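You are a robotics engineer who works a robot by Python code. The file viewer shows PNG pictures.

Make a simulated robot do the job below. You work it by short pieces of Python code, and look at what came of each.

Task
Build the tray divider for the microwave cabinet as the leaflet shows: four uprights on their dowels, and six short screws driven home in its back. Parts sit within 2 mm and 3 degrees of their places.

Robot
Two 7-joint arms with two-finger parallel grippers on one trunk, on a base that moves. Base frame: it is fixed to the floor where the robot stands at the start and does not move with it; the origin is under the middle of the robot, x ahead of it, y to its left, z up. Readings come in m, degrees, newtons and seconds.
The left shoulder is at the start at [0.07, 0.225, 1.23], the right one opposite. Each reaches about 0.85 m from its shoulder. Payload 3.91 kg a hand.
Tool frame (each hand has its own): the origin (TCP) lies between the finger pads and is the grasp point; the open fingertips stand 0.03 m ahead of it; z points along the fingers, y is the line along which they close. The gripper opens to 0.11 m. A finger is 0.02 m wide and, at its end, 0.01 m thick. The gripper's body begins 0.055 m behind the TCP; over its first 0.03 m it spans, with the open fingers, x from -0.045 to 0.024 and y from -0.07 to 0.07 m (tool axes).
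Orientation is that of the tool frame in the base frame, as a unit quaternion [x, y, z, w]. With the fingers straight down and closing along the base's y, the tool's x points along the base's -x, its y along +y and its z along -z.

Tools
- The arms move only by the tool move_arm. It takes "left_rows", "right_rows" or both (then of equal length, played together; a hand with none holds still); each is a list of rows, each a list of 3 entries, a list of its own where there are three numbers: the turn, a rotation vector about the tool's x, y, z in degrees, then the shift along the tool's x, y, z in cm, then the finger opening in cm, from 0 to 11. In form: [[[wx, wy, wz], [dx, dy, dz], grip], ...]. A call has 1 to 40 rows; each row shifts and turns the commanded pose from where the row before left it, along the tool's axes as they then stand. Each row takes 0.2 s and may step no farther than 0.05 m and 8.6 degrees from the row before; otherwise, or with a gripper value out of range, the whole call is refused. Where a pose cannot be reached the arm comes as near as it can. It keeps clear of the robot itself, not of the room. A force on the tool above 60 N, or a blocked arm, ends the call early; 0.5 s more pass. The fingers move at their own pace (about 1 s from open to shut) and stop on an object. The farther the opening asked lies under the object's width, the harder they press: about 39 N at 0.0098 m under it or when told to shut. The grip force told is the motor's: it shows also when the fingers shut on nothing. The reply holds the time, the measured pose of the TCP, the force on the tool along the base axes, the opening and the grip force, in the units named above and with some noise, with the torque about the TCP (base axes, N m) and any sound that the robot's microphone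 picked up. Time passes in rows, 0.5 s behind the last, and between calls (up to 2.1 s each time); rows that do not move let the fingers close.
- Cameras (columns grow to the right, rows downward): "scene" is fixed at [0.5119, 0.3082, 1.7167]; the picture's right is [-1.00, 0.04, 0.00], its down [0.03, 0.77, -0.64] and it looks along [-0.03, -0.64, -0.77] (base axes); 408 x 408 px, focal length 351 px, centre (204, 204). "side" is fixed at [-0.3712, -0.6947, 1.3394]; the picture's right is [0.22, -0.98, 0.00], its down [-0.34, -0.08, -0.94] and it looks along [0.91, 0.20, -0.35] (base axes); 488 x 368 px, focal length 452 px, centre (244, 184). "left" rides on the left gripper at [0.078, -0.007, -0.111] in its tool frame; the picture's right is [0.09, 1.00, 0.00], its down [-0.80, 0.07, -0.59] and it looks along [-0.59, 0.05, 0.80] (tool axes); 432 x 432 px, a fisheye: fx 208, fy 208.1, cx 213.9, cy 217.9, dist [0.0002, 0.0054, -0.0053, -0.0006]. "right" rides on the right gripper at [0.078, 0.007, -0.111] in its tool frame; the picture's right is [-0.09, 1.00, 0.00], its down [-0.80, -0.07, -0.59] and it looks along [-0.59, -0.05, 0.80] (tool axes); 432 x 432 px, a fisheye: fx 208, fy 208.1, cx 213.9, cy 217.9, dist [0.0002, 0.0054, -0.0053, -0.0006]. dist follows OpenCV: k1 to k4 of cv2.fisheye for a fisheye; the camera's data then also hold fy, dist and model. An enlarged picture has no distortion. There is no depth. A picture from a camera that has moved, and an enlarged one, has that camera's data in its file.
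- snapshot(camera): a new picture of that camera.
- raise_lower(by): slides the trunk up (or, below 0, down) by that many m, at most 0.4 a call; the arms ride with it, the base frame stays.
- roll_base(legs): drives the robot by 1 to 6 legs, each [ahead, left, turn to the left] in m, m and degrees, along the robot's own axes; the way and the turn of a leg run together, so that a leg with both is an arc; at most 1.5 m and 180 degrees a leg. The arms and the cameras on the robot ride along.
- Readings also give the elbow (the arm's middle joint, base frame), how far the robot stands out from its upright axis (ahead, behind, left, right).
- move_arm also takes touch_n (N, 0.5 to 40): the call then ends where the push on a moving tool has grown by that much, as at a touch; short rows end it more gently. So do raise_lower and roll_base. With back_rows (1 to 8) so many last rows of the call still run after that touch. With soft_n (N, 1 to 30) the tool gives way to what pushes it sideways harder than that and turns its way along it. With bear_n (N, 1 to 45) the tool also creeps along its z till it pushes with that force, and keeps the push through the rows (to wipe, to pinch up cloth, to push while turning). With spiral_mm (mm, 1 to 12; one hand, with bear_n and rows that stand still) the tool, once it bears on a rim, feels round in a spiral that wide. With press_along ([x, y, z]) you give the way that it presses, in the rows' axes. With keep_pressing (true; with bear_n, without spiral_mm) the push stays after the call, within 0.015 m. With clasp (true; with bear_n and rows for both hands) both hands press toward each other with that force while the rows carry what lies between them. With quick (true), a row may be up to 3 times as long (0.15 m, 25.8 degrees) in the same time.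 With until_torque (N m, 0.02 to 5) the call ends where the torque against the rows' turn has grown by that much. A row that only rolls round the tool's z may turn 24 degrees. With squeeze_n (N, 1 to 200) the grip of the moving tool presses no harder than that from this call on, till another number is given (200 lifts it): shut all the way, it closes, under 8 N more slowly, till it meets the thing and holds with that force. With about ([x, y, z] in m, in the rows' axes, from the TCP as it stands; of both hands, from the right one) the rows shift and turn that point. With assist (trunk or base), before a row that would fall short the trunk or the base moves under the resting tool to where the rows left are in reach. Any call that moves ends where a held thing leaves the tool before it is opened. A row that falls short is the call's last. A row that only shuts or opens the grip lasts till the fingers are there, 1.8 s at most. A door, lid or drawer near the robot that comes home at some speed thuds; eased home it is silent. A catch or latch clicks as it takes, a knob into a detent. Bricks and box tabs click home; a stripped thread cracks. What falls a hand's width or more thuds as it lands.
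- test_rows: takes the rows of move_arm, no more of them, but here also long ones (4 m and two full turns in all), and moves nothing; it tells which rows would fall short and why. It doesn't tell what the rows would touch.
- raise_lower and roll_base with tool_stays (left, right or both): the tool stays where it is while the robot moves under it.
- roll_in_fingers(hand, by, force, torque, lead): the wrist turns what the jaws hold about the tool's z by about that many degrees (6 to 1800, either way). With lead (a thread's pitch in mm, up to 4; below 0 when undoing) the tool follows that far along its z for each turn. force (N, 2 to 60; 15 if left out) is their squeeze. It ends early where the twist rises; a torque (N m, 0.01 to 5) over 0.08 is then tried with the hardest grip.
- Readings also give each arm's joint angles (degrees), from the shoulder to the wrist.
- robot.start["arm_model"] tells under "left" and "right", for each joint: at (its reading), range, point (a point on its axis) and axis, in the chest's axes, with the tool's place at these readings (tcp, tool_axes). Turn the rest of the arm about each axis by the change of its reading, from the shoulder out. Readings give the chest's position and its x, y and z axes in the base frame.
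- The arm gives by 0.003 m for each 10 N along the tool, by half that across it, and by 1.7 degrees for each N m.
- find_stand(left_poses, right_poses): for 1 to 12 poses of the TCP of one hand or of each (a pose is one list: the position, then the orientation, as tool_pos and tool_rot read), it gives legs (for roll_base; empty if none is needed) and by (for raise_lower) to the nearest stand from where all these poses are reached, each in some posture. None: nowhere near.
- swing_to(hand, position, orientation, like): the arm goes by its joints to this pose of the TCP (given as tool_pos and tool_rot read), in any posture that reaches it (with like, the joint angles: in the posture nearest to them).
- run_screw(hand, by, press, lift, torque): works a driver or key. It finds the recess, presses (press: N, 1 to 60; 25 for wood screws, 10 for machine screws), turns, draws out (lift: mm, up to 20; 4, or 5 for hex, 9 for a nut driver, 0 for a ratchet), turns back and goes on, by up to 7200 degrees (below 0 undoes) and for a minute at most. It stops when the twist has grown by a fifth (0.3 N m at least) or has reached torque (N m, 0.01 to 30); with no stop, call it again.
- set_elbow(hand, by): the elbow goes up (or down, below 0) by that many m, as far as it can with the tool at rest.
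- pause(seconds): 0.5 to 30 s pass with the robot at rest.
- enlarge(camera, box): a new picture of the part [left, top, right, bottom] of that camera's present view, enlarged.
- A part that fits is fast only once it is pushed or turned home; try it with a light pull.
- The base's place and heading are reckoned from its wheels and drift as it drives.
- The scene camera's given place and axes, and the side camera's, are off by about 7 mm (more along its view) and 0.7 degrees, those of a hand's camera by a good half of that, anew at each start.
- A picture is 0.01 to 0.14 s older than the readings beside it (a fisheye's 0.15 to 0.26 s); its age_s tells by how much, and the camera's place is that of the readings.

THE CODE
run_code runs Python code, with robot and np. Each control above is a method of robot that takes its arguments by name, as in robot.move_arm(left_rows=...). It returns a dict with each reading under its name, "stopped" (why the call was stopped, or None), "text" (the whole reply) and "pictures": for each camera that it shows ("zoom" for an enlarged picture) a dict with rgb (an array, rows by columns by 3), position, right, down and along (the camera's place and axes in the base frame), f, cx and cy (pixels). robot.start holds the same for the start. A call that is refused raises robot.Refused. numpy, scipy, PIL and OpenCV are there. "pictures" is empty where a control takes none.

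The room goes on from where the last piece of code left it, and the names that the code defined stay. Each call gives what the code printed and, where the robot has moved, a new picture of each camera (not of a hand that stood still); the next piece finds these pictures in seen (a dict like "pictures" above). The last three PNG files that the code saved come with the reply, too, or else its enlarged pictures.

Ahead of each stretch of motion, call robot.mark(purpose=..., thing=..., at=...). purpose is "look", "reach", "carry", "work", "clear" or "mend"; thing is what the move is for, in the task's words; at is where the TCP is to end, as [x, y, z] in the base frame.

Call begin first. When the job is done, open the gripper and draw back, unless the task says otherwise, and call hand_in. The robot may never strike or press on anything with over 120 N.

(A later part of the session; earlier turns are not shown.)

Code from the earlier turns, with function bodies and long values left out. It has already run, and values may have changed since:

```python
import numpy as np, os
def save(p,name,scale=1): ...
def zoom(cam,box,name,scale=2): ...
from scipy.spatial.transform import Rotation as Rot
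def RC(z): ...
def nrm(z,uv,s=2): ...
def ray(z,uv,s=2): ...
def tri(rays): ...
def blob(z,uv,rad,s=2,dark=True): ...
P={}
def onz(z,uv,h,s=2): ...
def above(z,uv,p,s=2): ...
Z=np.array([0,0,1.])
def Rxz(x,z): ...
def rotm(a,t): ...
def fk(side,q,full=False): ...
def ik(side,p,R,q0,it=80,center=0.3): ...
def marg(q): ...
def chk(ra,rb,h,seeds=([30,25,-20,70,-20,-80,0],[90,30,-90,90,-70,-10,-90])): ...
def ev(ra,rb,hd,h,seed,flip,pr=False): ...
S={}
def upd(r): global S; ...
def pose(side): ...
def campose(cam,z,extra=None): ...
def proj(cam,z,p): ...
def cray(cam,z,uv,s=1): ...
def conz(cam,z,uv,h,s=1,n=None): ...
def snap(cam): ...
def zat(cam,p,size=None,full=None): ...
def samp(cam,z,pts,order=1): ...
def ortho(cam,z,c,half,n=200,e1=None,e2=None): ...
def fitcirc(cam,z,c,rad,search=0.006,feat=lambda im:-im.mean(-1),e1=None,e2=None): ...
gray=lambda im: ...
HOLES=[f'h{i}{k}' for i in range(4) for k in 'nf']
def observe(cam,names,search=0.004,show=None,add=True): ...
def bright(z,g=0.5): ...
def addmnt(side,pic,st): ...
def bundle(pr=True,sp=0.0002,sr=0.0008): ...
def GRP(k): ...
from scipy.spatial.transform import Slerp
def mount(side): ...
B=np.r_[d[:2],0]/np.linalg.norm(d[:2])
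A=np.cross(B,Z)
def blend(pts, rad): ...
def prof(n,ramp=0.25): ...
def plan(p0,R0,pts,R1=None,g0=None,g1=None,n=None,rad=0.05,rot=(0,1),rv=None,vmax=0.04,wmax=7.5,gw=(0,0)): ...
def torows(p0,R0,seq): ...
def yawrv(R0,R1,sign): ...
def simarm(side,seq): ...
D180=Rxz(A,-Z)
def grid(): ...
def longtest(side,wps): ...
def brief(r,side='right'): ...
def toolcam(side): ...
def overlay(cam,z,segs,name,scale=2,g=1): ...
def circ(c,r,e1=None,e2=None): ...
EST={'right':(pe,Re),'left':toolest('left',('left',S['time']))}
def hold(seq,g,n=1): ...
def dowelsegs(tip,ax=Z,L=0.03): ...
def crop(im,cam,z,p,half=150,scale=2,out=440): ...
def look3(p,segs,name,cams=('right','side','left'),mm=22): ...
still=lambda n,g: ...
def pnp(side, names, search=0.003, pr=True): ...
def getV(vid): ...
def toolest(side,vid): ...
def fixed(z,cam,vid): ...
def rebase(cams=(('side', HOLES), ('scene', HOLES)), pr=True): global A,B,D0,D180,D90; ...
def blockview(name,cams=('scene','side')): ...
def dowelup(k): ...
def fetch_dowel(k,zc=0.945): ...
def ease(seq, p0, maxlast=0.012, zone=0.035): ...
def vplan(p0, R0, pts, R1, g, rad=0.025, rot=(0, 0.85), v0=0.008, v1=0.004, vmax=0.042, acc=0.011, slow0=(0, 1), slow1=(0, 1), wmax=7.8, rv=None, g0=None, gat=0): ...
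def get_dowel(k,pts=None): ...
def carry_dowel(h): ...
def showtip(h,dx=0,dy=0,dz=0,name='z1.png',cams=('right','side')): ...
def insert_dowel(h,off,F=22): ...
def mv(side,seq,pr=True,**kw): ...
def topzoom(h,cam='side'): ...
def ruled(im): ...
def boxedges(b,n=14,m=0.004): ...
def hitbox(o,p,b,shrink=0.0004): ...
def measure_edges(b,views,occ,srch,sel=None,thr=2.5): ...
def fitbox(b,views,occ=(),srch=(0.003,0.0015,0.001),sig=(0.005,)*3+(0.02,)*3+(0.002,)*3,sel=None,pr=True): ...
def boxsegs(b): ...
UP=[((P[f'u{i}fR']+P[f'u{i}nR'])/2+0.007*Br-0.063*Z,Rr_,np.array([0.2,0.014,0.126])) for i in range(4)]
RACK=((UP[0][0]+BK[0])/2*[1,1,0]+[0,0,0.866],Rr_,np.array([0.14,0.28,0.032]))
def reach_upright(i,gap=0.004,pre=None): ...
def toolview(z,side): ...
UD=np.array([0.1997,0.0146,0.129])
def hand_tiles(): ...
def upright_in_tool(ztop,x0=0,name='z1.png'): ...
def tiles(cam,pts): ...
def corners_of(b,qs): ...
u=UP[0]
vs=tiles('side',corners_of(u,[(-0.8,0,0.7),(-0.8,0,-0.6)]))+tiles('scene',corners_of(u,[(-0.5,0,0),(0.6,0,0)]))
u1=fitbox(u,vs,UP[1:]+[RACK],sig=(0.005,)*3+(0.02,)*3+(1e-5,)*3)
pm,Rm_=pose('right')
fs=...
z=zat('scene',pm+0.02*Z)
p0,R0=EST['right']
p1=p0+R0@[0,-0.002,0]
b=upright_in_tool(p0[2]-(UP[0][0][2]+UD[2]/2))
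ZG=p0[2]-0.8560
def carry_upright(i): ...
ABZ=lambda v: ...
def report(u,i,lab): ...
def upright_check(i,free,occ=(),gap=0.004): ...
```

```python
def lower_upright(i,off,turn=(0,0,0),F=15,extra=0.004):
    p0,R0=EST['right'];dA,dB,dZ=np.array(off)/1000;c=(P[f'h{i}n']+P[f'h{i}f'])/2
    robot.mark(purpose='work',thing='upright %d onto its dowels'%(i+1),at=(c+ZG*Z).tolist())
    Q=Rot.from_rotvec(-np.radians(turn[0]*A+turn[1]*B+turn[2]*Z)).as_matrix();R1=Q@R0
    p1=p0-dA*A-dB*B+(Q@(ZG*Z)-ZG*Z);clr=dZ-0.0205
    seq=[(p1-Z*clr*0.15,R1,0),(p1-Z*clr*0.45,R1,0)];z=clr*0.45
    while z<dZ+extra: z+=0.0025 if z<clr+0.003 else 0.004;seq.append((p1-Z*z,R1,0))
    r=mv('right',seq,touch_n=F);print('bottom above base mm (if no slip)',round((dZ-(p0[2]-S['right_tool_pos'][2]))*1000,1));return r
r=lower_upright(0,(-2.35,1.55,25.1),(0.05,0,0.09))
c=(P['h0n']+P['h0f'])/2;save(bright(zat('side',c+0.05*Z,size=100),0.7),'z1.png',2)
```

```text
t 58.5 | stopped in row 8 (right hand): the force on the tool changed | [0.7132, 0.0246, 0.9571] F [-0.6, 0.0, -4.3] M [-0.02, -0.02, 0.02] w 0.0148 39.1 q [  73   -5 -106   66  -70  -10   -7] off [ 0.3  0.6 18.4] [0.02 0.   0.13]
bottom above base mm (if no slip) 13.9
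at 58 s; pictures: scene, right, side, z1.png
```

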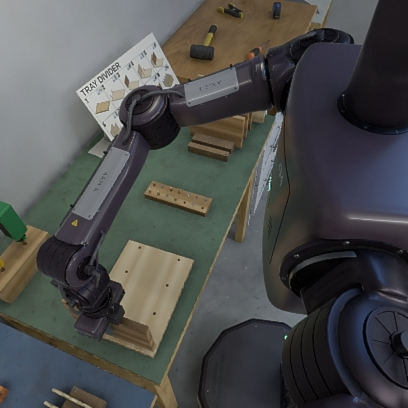

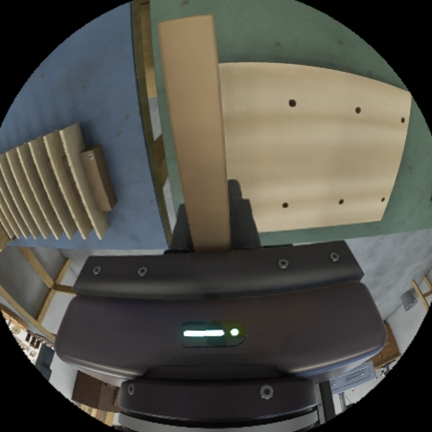

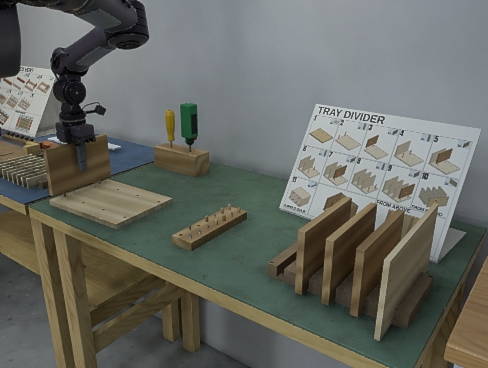

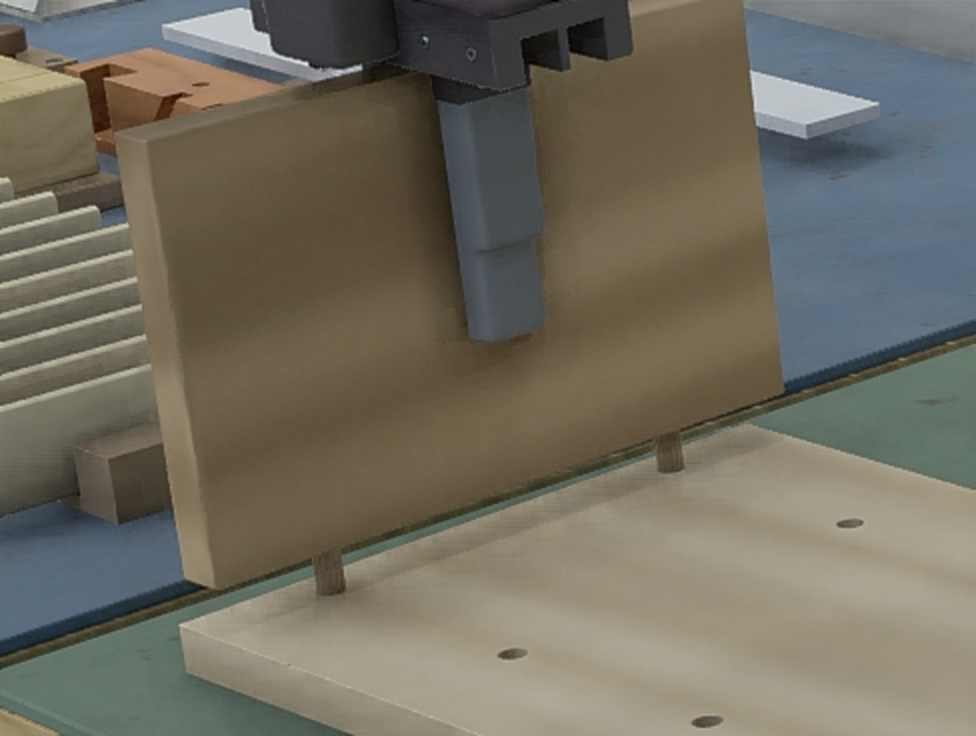

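```python
def bear(side,n,F,g=0,**kw):
    p0,R0=EST[side];return mv(side,[(p0,R0,g)]*n,bear_n=F,**kw)
r=bear('right',9,44)
def seat_check(i,occ=(),name='z1.png'):
    c=(P[f'h{i}n']+P[f'h{i}f'])/2;u=(c+0.065*Z,np.stack([A,B,Z],1),UD)
    vs=tiles('side',corners_of(u,[(-0.6,0,-0.6),(0.6,0,-0.6),(-0.6,0,0.7),(0.6,0,0.7)]))+tiles('scene',corners_of(u,[(-0.7,0,-0.5),(-0.7,0,0.8)]))
    uf=fitbox(u,vs,list(occ),srch=(0.004,0.002,0.001),sig=(0.001,0.001,0.004)+(0.01,)*3+(1e-5,)*3,sel=lambda q,k,cam:not(q[2]==1 and abs(q[0])<0.55) and not(cam=='scene' and q[0]>-0.3) and q[2]!=-1)
    report(uf,i,'seated');save(np.hstack([bright(vs[0][1],0.7),bright(vs[1][1],0.7)]),name,1.5);return uf
rebase((('side',HOLES[2:]),('scene',['h1n','h2n','h3n','h3f'])))
uf=seat_check(0)
```

```text
t 60.4 |  | [0.7142, 0.0249, 0.9502] F [-5.9, -7.3, 38.7] M [-0.18, 0.18, -0.05] w 0.0148 39.3 q [  72   -6 -107   62  -69   -9   -9] off [ 1.   0.3 -6.9] [-0.25 -0.07 -0.11]
base moved 10 [0.12 0.19] deg -0.007 res 0.17
fit n [24, 11, 34, 23, 34, 34] med 0.05 d [0.53 0.6  9.47] [-0.18  0.11  0.01] dims [199.7  14.6 129. ] sd [0.04 0.04 0.07] [0.05 0.03 0.03]
seated bottom-centre off ABZ [0.41 0.4  9.97] turn about A,B,Z [-0.18  0.11  0.01]
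at 60 s; pictures: scene, right, side, z1.png
```

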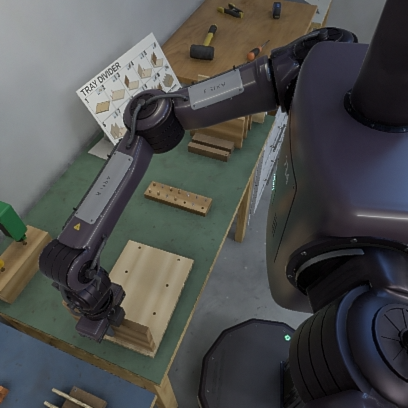

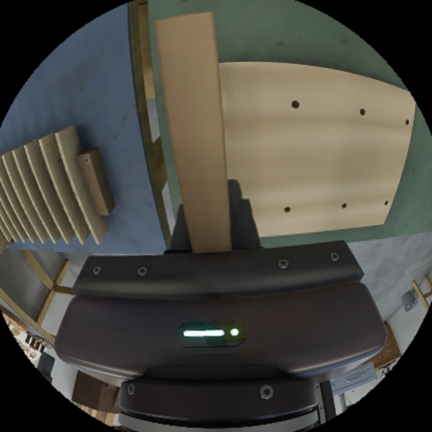

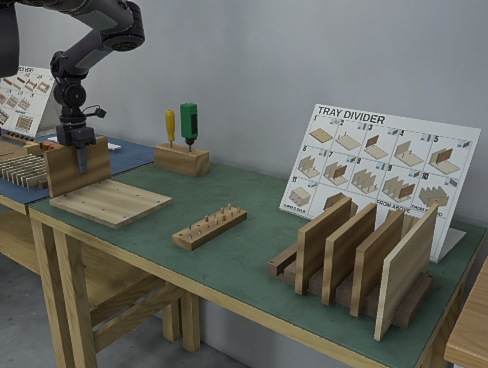

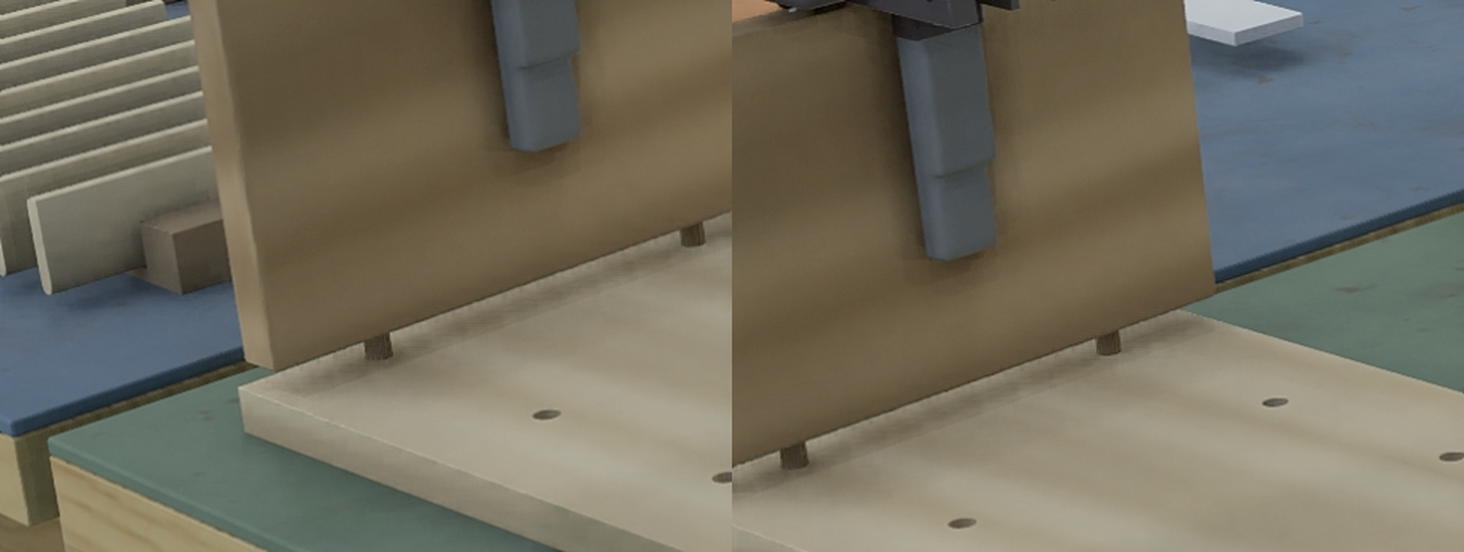

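```python
r=bear('right',8,45,soft_n=2)
uf=seat_check(0)
```

```text
t 62.2 |  | [0.714, 0.0247, 0.9497] F [-0.1, -0.4, 41.8] M [-0.21, 0.21, -0.05] w 0.0148 38.7 q [  72   -6 -107   63  -69   -9   -9] off [-0.2 -0.2 13.8] [ 0.32 -0.18  0.  ]
fit n [24, 11, 35, 25, 34, 36] med 0.06 d [0.48 0.35 8.86] [0.04 0.05 0.03] dims [199.7  14.6 129. ] sd [0.04 0.04 0.07] [0.05 0.03 0.03]
seated bottom-centre off ABZ [0.43 0.39 9.36] turn about A,B,Z [0.04 0.05 0.03]
at 62 s; pictures: scene, side, z1.png
```

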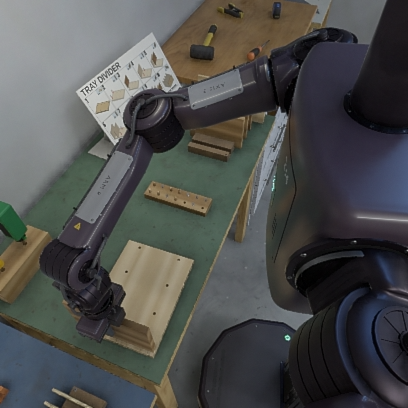

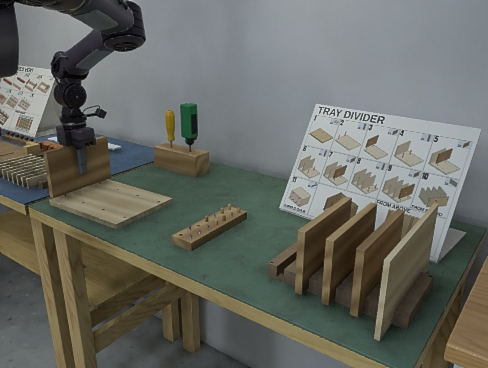

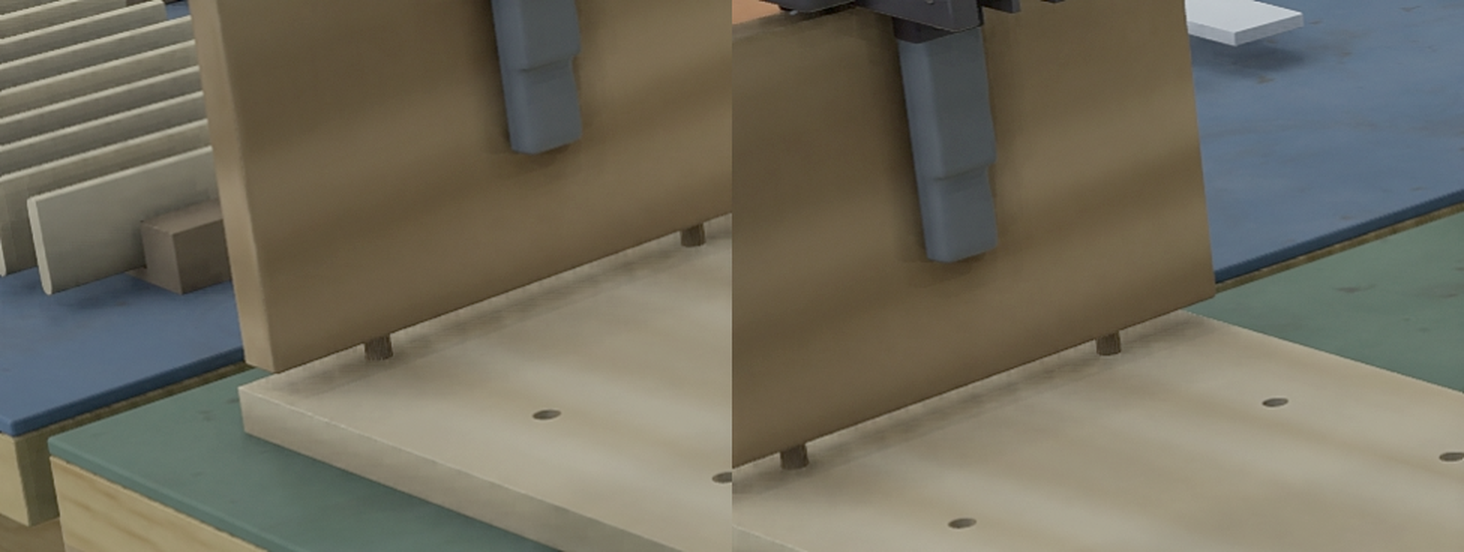

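```python
p0,R0=EST['right']
r=mv('right',[(p0-Z*d,R0,0) for d in(0.002,0.004,0.004,0.004,0.004)])
uf=seat_check(0)
```

```text
t 63.3 |  | [0.7136, 0.0246, 0.9485] F [-1.7, -2.9, 48.8] M [-0.2, 0.33, -0.07] w 0.0148 38.8 q [  72   -6 -107   62  -69   -9   -9] off [-0.4 -0.1 18.3] [-0.11  0.02 -0.  ]
fit n [26, 11, 24, 16, 27, 28] med 0.05 d [0.44 0.42 2.79] [-0.03  0.02  0.02] dims [199.7  14.6 129. ] sd [0.04 0.05 0.11] [0.07 0.04 0.03]
seated bottom-centre off ABZ [0.41 0.38 3.29] turn about A,B,Z [-0.03  0.02  0.02]
at 63 s; pictures: scene, side, z1.png
```

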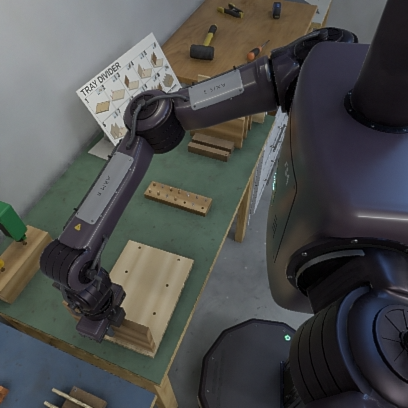

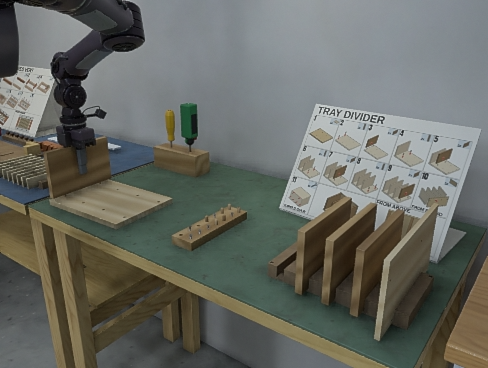

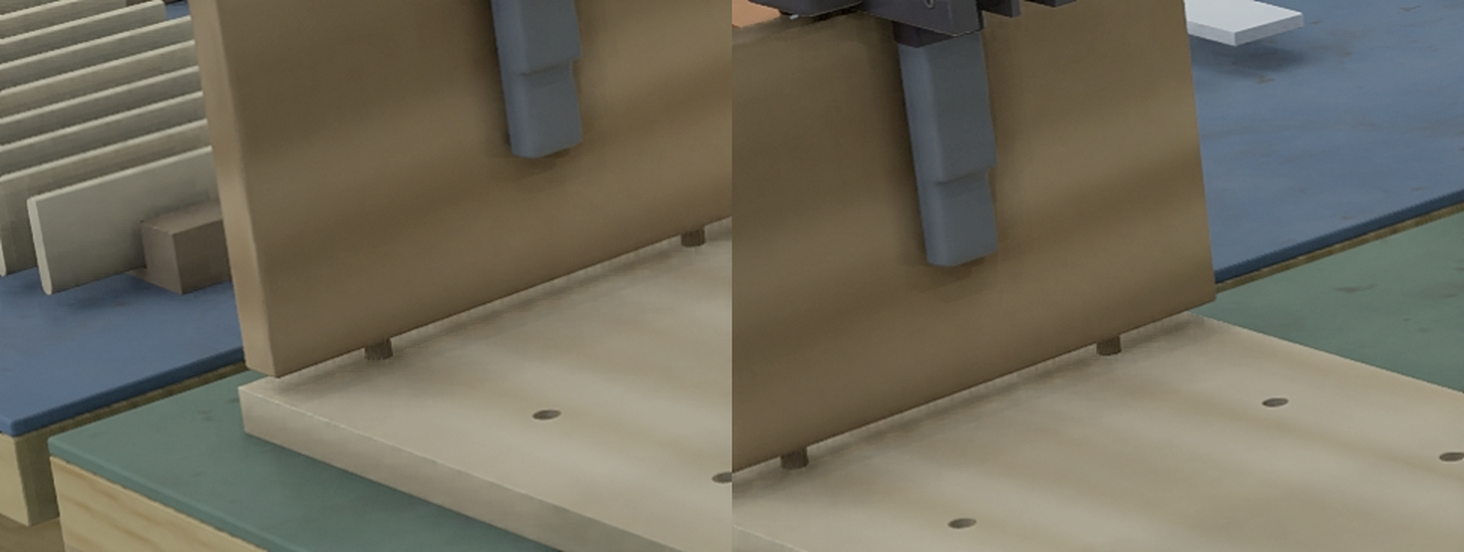

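```python
def seat_check(i,g0,occ=(),name='z1.png',hand=(-2,2),tilt=0):
    c=(P[f'h{i}n']+P[f'h{i}f'])/2;u=(c+(0.065+g0/1000)*Z,rotm(B,np.radians(tilt))@np.stack([A,B,Z],1),UD)
    vs=tiles('side',corners_of(u,[(-0.6,0,-0.6),(0.6,0,-0.6),(-0.6,0,0.7),(0.6,0,0.7)]))+tiles('scene',corners_of(u,[(-0.7,0,-0.5),(-0.7,0,0.8)]))
    uf=fitbox(u,vs,list(occ),srch=(0.003,0.002,0.001),sig=(0.001,0.001,0.004)+(0.01,0.03,0.01)+(1e-5,)*3,sel=lambda q,k,cam:not(cam=='scene' and q[0]>-0.3) and (q[2]!=-1 or g0>2))
    o,rv=report(uf,i,'seated');print('gap near, far dowel mm',np.round([o[2]*1000-0.5+60*(rv@B),o[2]*1000-0.5-60*(rv@B)],1))
    save(np.hstack([overlay('side',v[1],[s for s in boxsegs(uf) if abs(s[0][2]-s[1][2])>0.05],None,1,0.7) for v in vs[:2]]),name,1.5);return uf
c=(P['h0n']+P['h0f'])/2
robot.mark(purpose='work',thing='upright 1, pressed home over the far dowel',at=(c+0.06*A+0.075*Z).tolist())
p0,R0=EST['right'];za=S['right_tool_pos'][2]
p1=np.r_[c[:2],za];p2=p1+0.06*A
seq=[(p0+(p1-p0)*0.5,R0,0),(p1,D180,2.2),(p1+0.003*Z,D180,2.2)]+vplan(p1+0.003*Z,D180,[p1+0.03*A+0.006*Z,p2+0.002*Z],D180,2.2,vmax=0.02)
r=mv('right',seq)
r=bear('right',7,45,g=2.2,soft_n=2)
uf=seat_check(0,7)
```

```text
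t 65.1 |  | [0.766, 0.0007, 0.9475] F [-2.9, 1.0, 4.8] M [-0.01, -0.19, -0.02] w 0.022 0.1 q [  73   -8 -108   50  -68   -3  -19] off [-2.9 -1.4 -3. ] [-0.11  0.02  0.02]
t 67.0 |  | [0.7685, 0.0008, 0.9447] F [-0.2, -0.3, 43.4] M [0.01, 0.07, 0.0] w 0.022 0.0 q [  73   -9 -108   47  -67   -2  -20] off [-0.4 -1.3 -5.8] [0.54 0.36 0.02]
fit n [41, 34, 43, 29, 48, 50] med 0.07 d [ 3.65 -0.04 -0.52] [-0.12  0.68 -0.58] dims [199.7  14.6 129.7] sd [0.04 0.04 0.04] [0.03 0.03 0.03]
seated bottom-centre off ABZ [ 2.87 -0.17  6.62] turn about A,B,Z [-0.12  0.68 -0.58]
gap near, far dowel mm [6.8 5.4]
at 67 s; pictures: scene, right, side, z1.png
```

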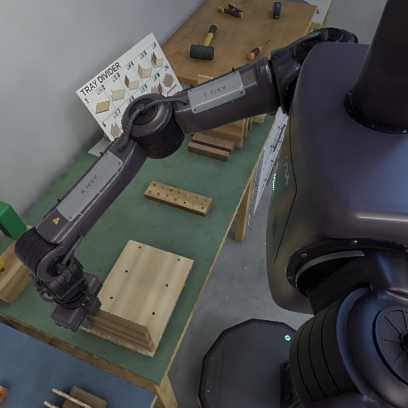

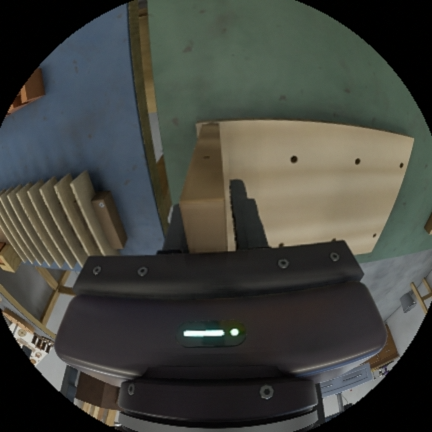

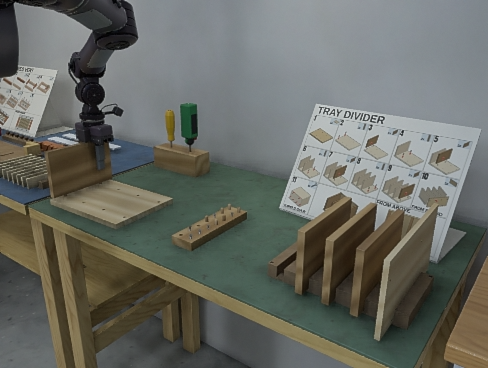

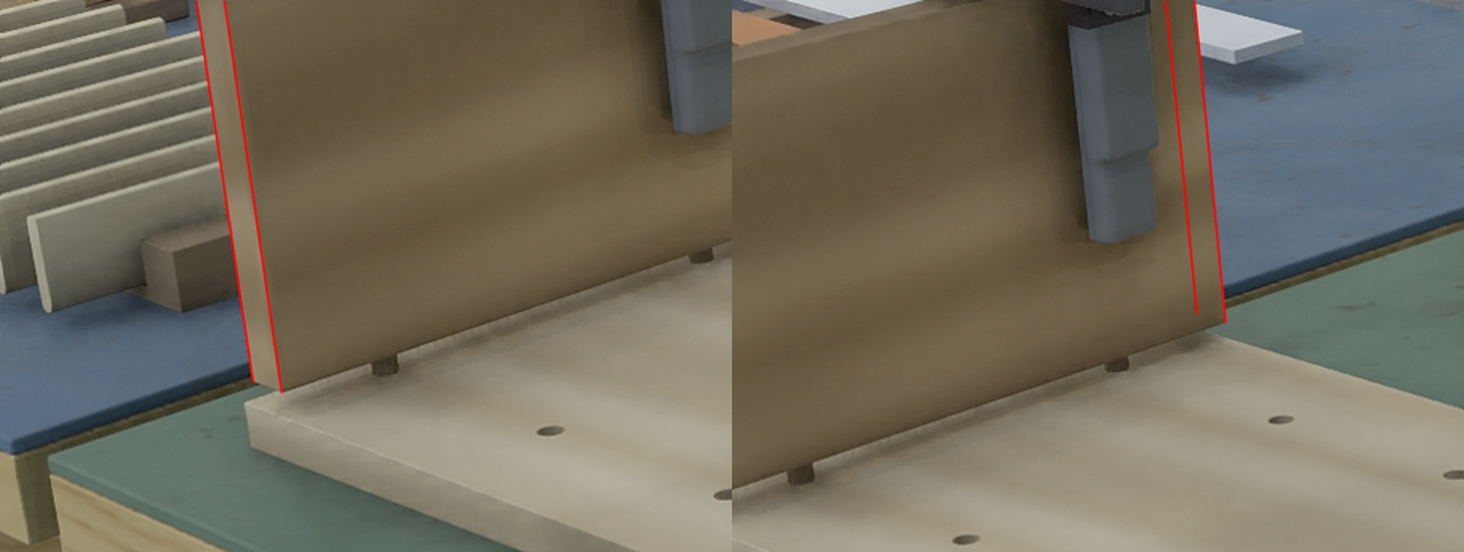

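```python
rebase((('side',HOLES[2:]),('scene',['h1n','h2n','h3n','h3f'])))
rebase((('side',HOLES[2:]),('scene',['h1n','h2n','h3n','h3f'])))
uf=seat_check(0,6.2,tilt=0.7)
save(bright(zoom('right',[170,105,250,205],'a.png'),0.6),'z2.png',2)
D270=Rxz(B,-Z)
c=(P['h0n']+P['h0f'])/2;pl,Rl=pose('left');EST['left']=(pl,Rl)
tl=c-0.07*A+(0.007+0.13+0.03+0.006)*Z
seqL=hold(vplan(pl,Rl,[tl+0.035*Z+0.03*B-0.02*A,tl],D270,0,rad=0.04,slow1=(0.02,0.012),rot=(0,0.7)),0)
print(len(seqL),robot.test_rows(left_rows=torows(pl,Rl,seqL+[(tl-0.03*Z,D270,0)]))['text'])
for q,e,el in simarm('left',seqL)[::4]: print(q.round(),round(e),el.round(2))
print(S['right_elbow'])
```

```text
base moved 10 [ 0.86 -0.84] deg -0.617 res 0.16
base moved 10 [ 0. -0.] deg 0.000 res 0.10
fit n [42, 34, 43, 26, 49, 48] med 0.07 d [1.23 0.44 0.31] [-0.12 -0.    0.04] dims [199.7  14.6 129.6] sd [0.04 0.04 0.04] [0.03 0.03 0.03]
seated bottom-centre off ABZ [0.44 0.3  6.69] turn about A,B,Z [-0.12  0.7   0.04]
gap near, far dowel mm [6.9 5.5]
18 every row is in reach
[ 103.   80. -123.  116.  -71.   -7.  -64.] 0 [0.49 0.52 1.42]
[  99.   70. -119.  122.  -71.   -8.  -19.] 0 [0.54 0.49 1.42]
[  98.   59. -117.  124.  -71.   -8.   25.] 0 [0.58 0.45 1.43]
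[  97.   40. -115.  122.  -70.   -6.   67.] 0 [0.64 0.37 1.44]
[  95.   26. -118.  112.  -64.   -6.   72.] 0 [0.67 0.31 1.43]
[0.5851, -0.1926, 1.3177]
at 67 s; pictures: scene, side, z1.png, a.png, z2.png
```

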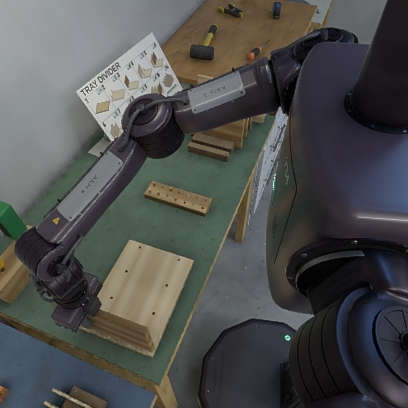

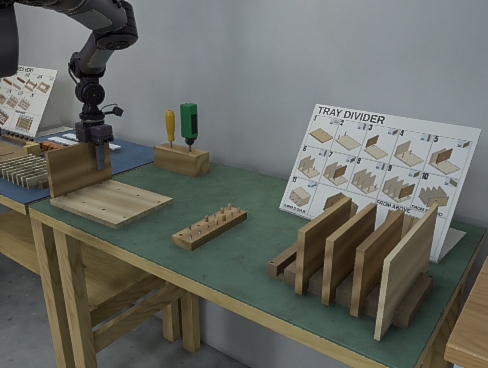

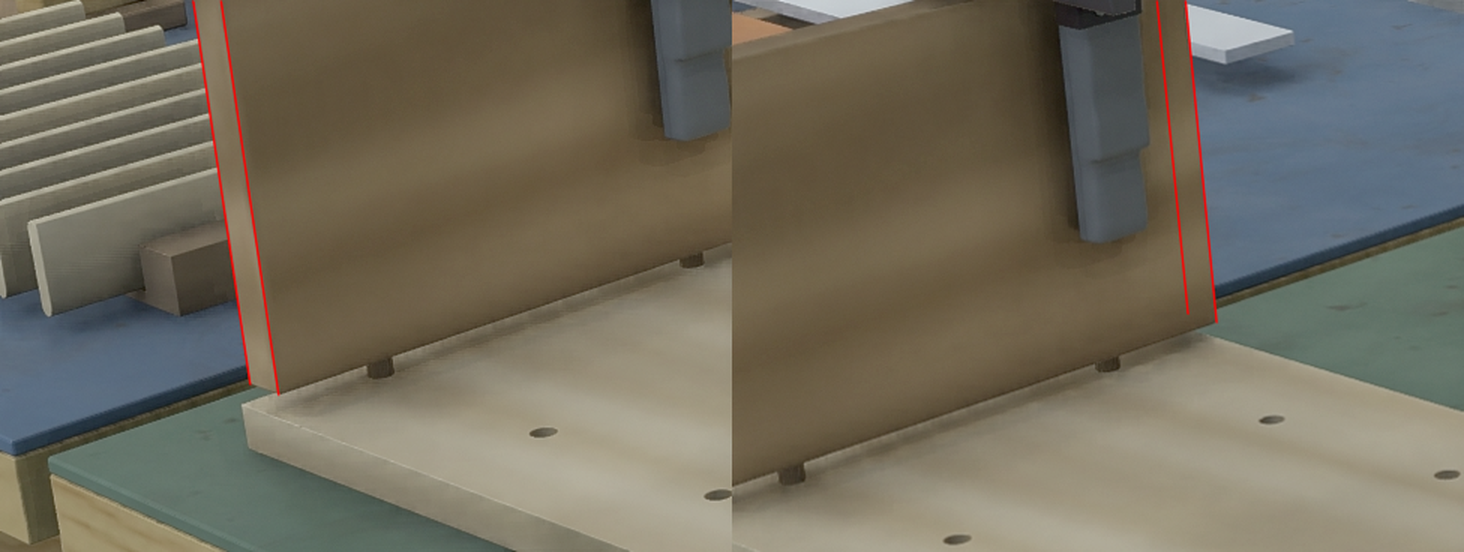

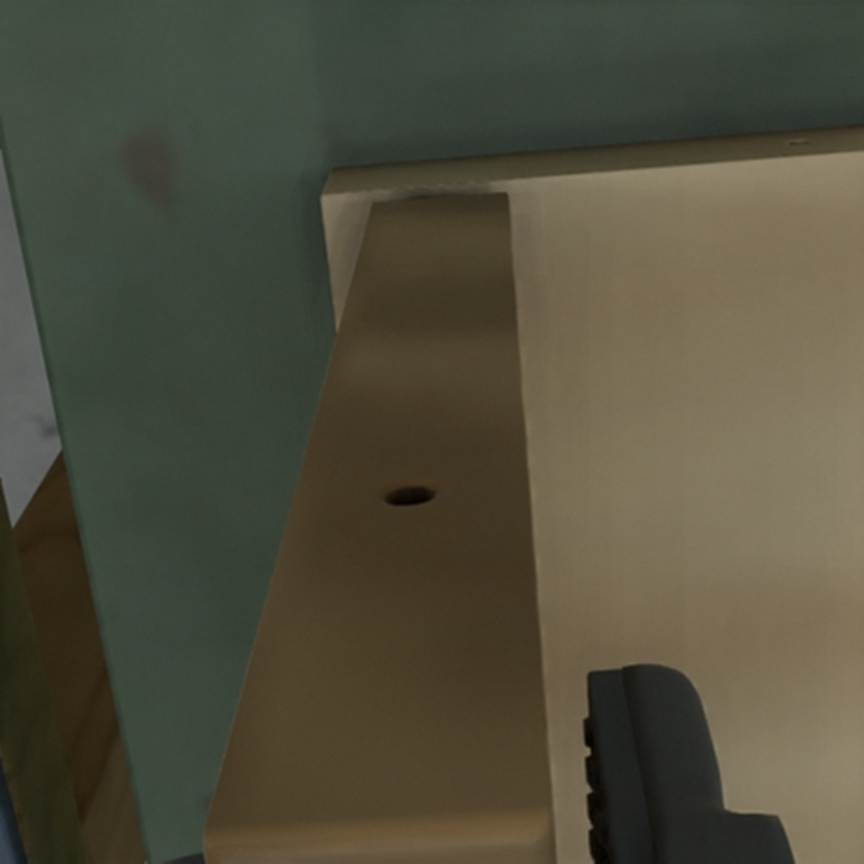

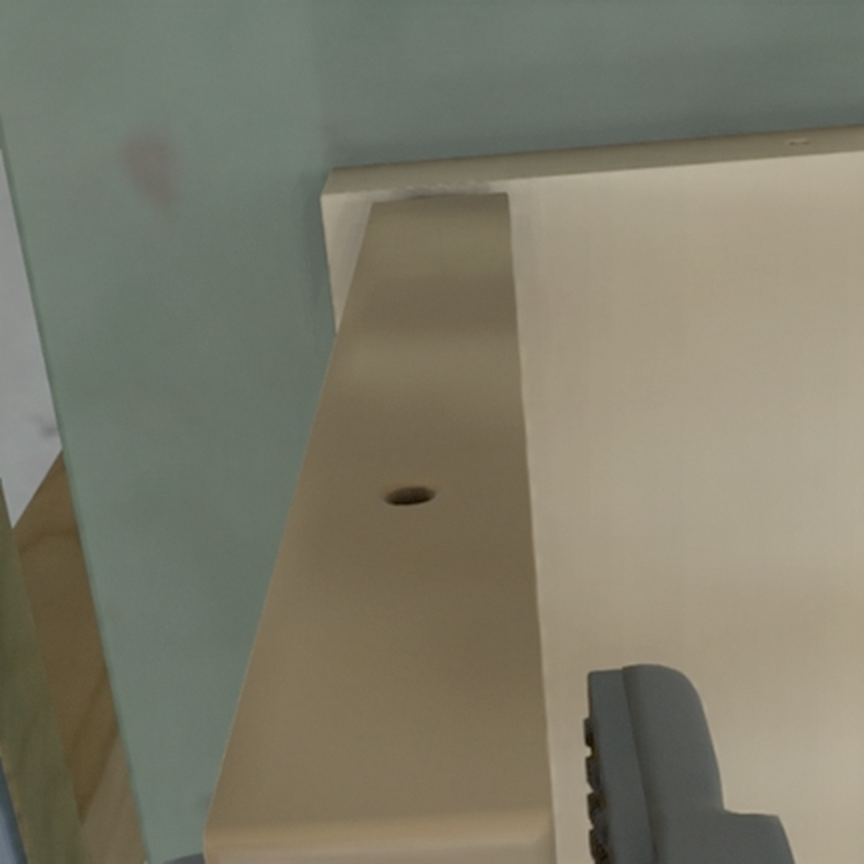

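```python
robot.mark(purpose='reach',thing='top edge of upright 1',at=tl.tolist())
r=mv('left',seqL);print(S['right_wrist_force'],S['right_tool_pos'],S['left_elbow'])
pm,Rm_=pose('left');print(ABZ(pm-c))
z=zat('side',tl-0.03*Z);overlay('side',z,[[pm+Rm_@[sx*0.0095,sy*0.0097,0.0297] for sx,sy in((-1,-1),(-1,1),(1,1),(1,-1),(-1,-1))]]+boxsegs(uf),'z1.png',g=0.7)
zoom('left',[166,130,266,230],'z2.png');
```

```text
t 71.6 |  | [0.6515, 0.0489, 1.0378] F [-0.4, 0.4, -0.5] M [-0.04, -0.04, -0.01] w 0.0 30.5 q [  89   29 -112  112  -70  -10   69] off [ 1.1 -0.4  0.5] [ 0.03 -0.25 -0.13]
[0.2, -0.5, 42.1] [0.7684, 0.0007, 0.9447] [0.6669, 0.3181, 1.3987]
[-68.8    0.08 173.46]
at 72 s; pictures: scene, left, side, z1.png, z2.png
```

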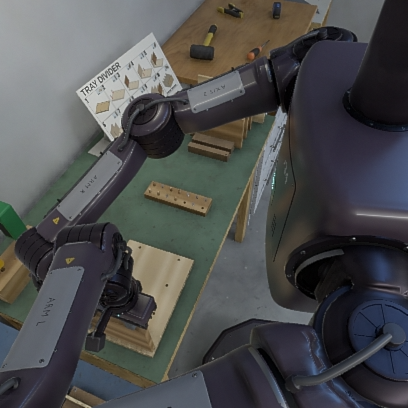

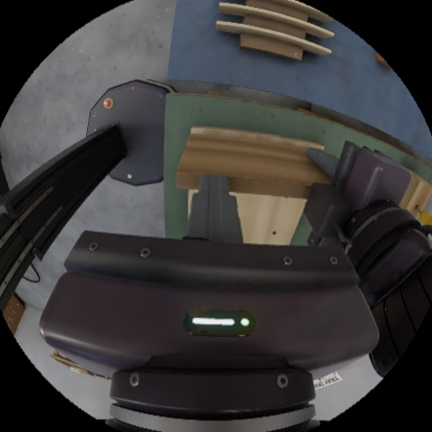

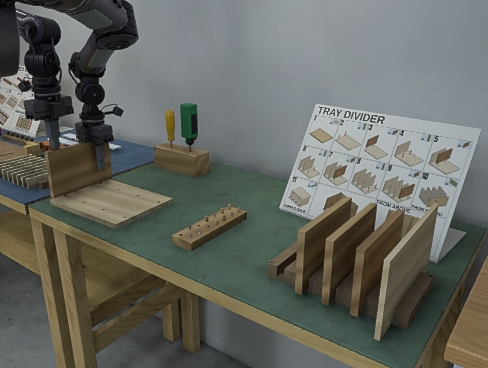

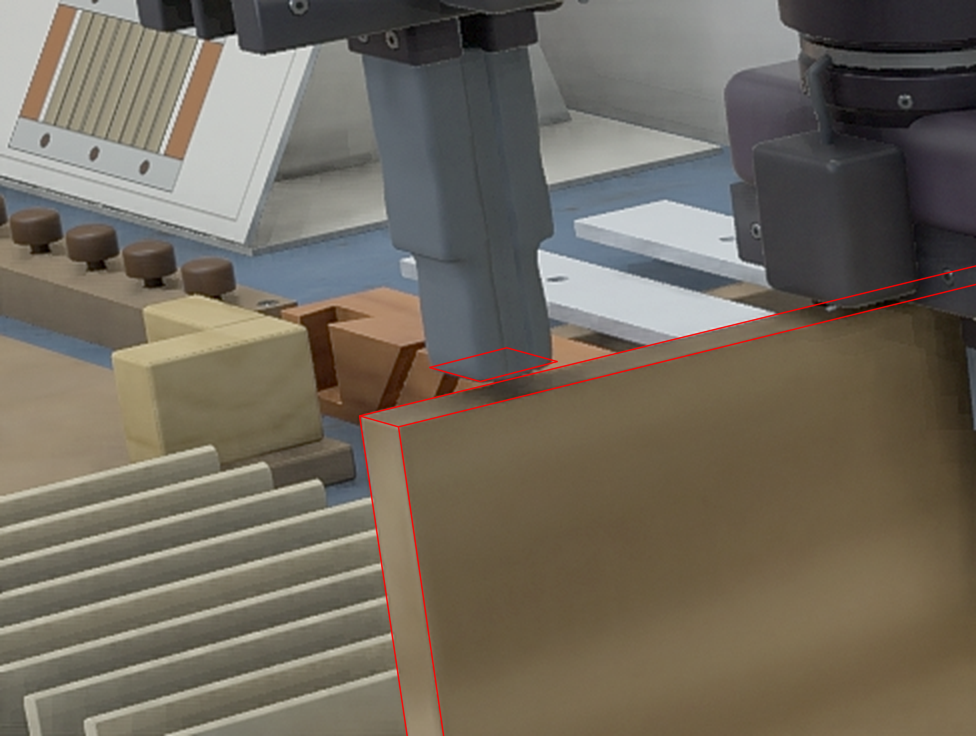

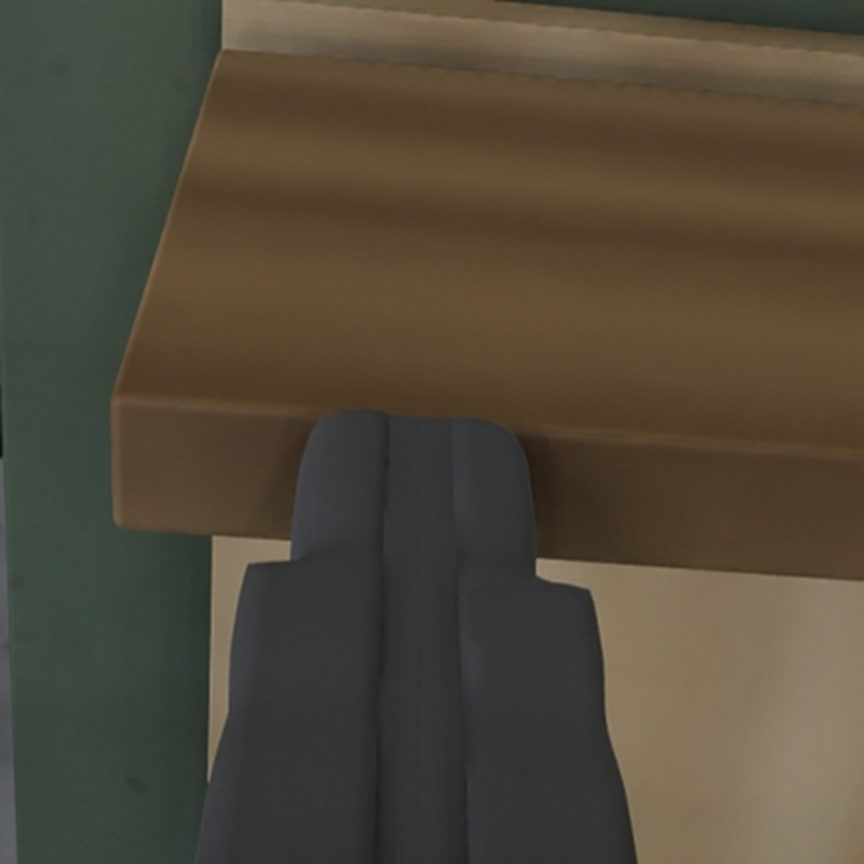

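```python
def mv2(sl,sr,pr=True,**kw):
    r=upd(robot.move_arm(left_rows=torows(*EST['left'],sl),right_rows=torows(*EST['right'],sr),**kw))
    for side,seq in(('left',sl),('right',sr)):
        pm,Rm_=pose(side);F=np.array(r[side+'_wrist_force'])
        if r['stopped'] is None and not any(k in kw for k in('bear_n','soft_n')):
            EST[side]=(0.65*seq[-1][0]+0.35*pm,Slerp([0,1],Rot.from_matrix([seq[-1][1],Rm_]))(0.35).as_matrix()) if np.linalg.norm(F)<3.5 else (seq[-1][0],seq[-1][1])
        elif 'bear_n' in kw: EST[side]=(pm-Z*0.00045*F[2],Rm_)
        else: EST[side]=(pm,Rm_)
        if pr: print(side,'t',r['time'],'|',(r['stopped'] or '')[:70],'|',r[side+'_tool_pos'],'F',r[side+'_wrist_force'],'M',r[side+'_moment'],'w',r[side+'_grip_width'],r[side+'_finger_force'],'q',np.round(r[side+'_joint angles']).astype(int),'off',np.round((pm-seq[-1][0])*1000,1),np.degrees(Rot.from_matrix(Rm_@seq[-1][1].T).as_rotvec()).round(2))
    for l in r['text'].split('\n'):
        if l and not l.startswith(('time','left_','right_','trunk','robot x','stands','chest','left joints','right joints','stopped in')): print('   >',l)
    return r
robot.mark(purpose='work',thing='upright 1, pressed home with both hands',at=(c+0.06*A+0.075*Z).tolist())
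r=mv2([(*EST['left'],0)]*10,[(*EST['right'],2.2)]*10,bear_n=45,soft_n=3)
print(S['chest position'],S['chest axes'])
uf=seat_check(0,1.5)
```

```text
left t 73.9 |  | [0.6508, 0.0487, 1.0252] F [-1.3, 3.4, 45.0] M [0.04, 0.06, 0.04] w 0.0 30.6 q [  87   29 -112  110  -69  -10   68] off [  0.   -0.4 -12.3] [-0.01  0.09 -0.09]
right t 73.9 |  | [0.7667, 0.0017, 0.9388] F [2.5, -0.7, 44.4] M [0.02, 0.0, 0.07] w 0.022 0.0 q [  72  -11 -109   44  -67   -2  -21] off [-1.8  0.9 10.2] [-0.54 -0.36 -0.11]
[0.2647, 0.0243, 1.4139] [[0.9851, -0.1722, 0.0036], [0.1722, 0.9851, -0.0002], [-0.0035, 0.0008, 1.0]]
fit n [27, 22, 40, 26, 31, 32] med 0.07 d [ 0.4   0.25 -1.37] [0.08 0.08 0.04] dims [199.7  14.6 129. ] sd [0.04 0.05 0.06] [0.06 0.04 0.03]
seated bottom-centre off ABZ [0.31 0.34 0.63] turn about A,B,Z [0.08 0.08 0.04]
gap near, far dowel mm [0.2 0. ]
at 74 s; pictures: scene, right, left, side, z1.png
```

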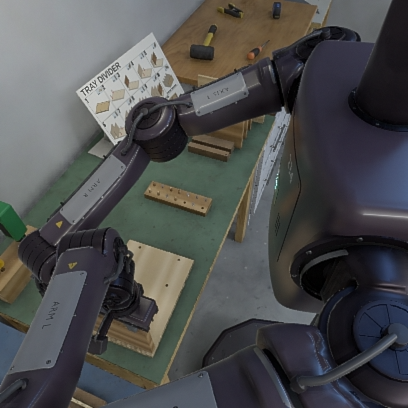

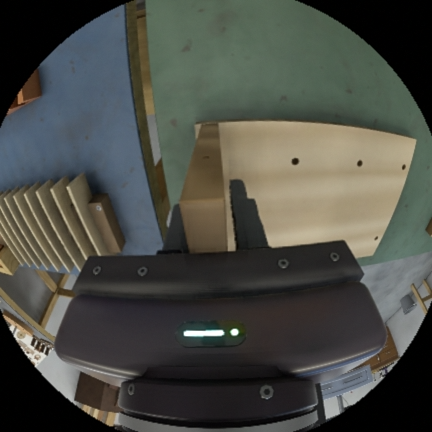

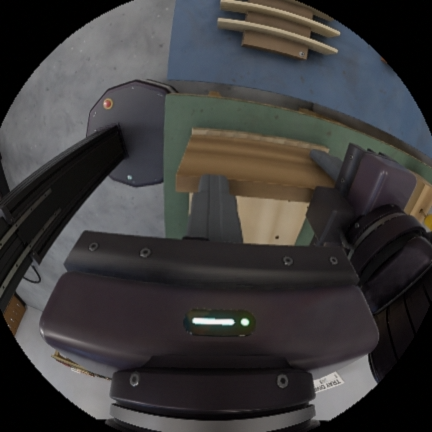

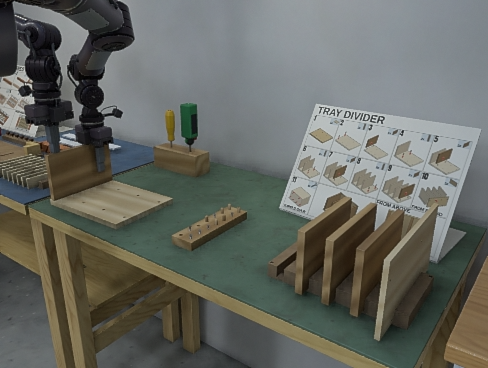

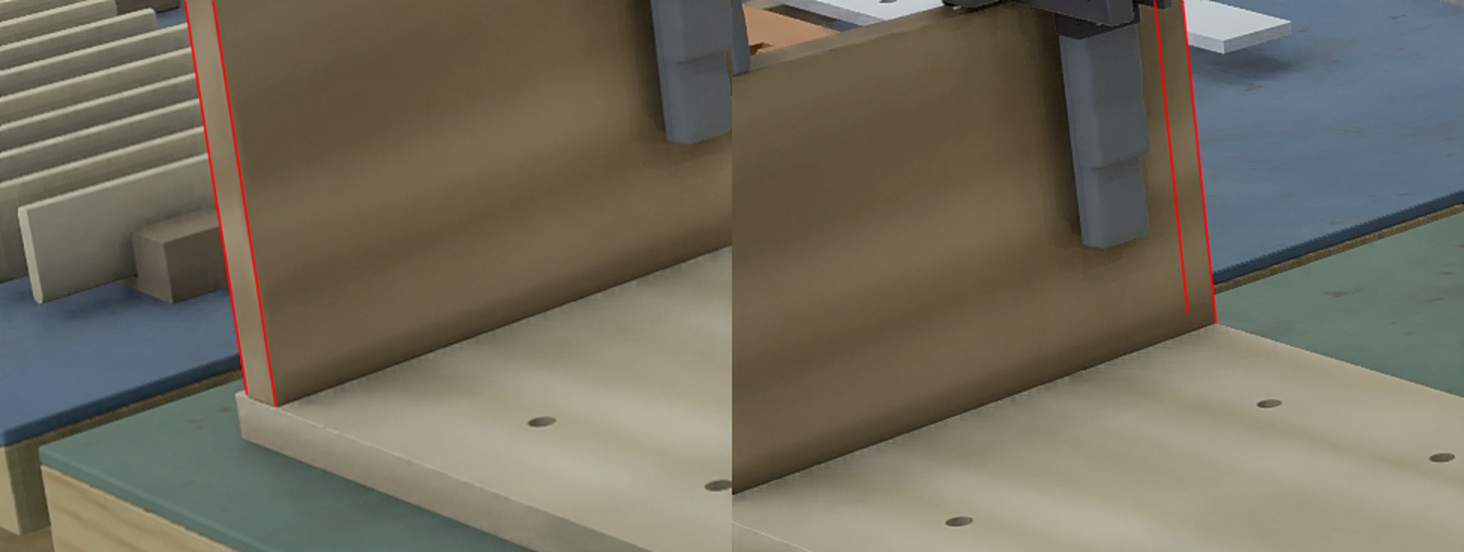

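```python
PLACED=[]
def pad(a,b):
    n=max(len(a),len(b));return hold(a,a[-1][2],n-len(a)),hold(b,b[-1][2],n-len(b))
def clear_both(i,nxt):
    (pl,Rl),(p0,R0)=EST['left'],EST['right'];c=(P[f'h{i}n']+P[f'h{i}f'])/2
    tr=np.r_[pose('right')[0][:2],1.040];tl=np.r_[(c-0.07*A+0.09*B)[:2],1.065]
    robot.mark(purpose='clear',thing='upright %d'%(i+1),at=tr.tolist())
    sl=vplan(pl,Rl,[pl+0.06*Z,tl],Rl,0,rad=0.03,v0=0.012);sr=vplan(p0,R0,[tr],R0,3.0,v0=0.012)
    return mv2(*pad(sl,sr))
r=clear_both(0,None)
EST['left']=pose('left');EST['right']=pose('right')
rebase((('side',HOLES[2:]),('scene',['h1n','h2n','h3n','h3f'])))
uf=seat_check(0,0)
```

```text
left t 76.6 |  | [0.6819, 0.1369, 1.0677] F [-0.1, 0.1, -0.4] M [0.01, -0.01, 0.02] w 0.0 29.8 q [  97   46 -115  118  -70   -5   58] off [-2.5  4.3  2.7] [ 0.44  0.57 -0.  ]
right t 76.6 |  | [0.7634, -0.0029, 1.0411] F [0.4, 0.6, 1.2] M [0.04, 0.01, 0.01] w 0.0298 0.0 q [  84   -3 -104   65  -75    1  -10] off [-3.3 -4.6  1.1] [0.02 0.7  0.23]
base moved 10 [-0.02 -0.18] deg -0.075 res 0.12
fit n [26, 20, 46, 39, 40, 41] med 0.06 d [0.43 0.4  0.18] [-0.06  0.08  0.04] dims [199.7  14.6 129. ] sd [0.04 0.04 0.05] [0.04 0.03 0.03]
seated bottom-centre off ABZ [0.34 0.34 0.68] turn about A,B,Z [-0.06  0.08  0.04]
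gap near, far dowel mm [0.3 0.1]
at 77 s; pictures: scene, right, left, side, z1.png
```

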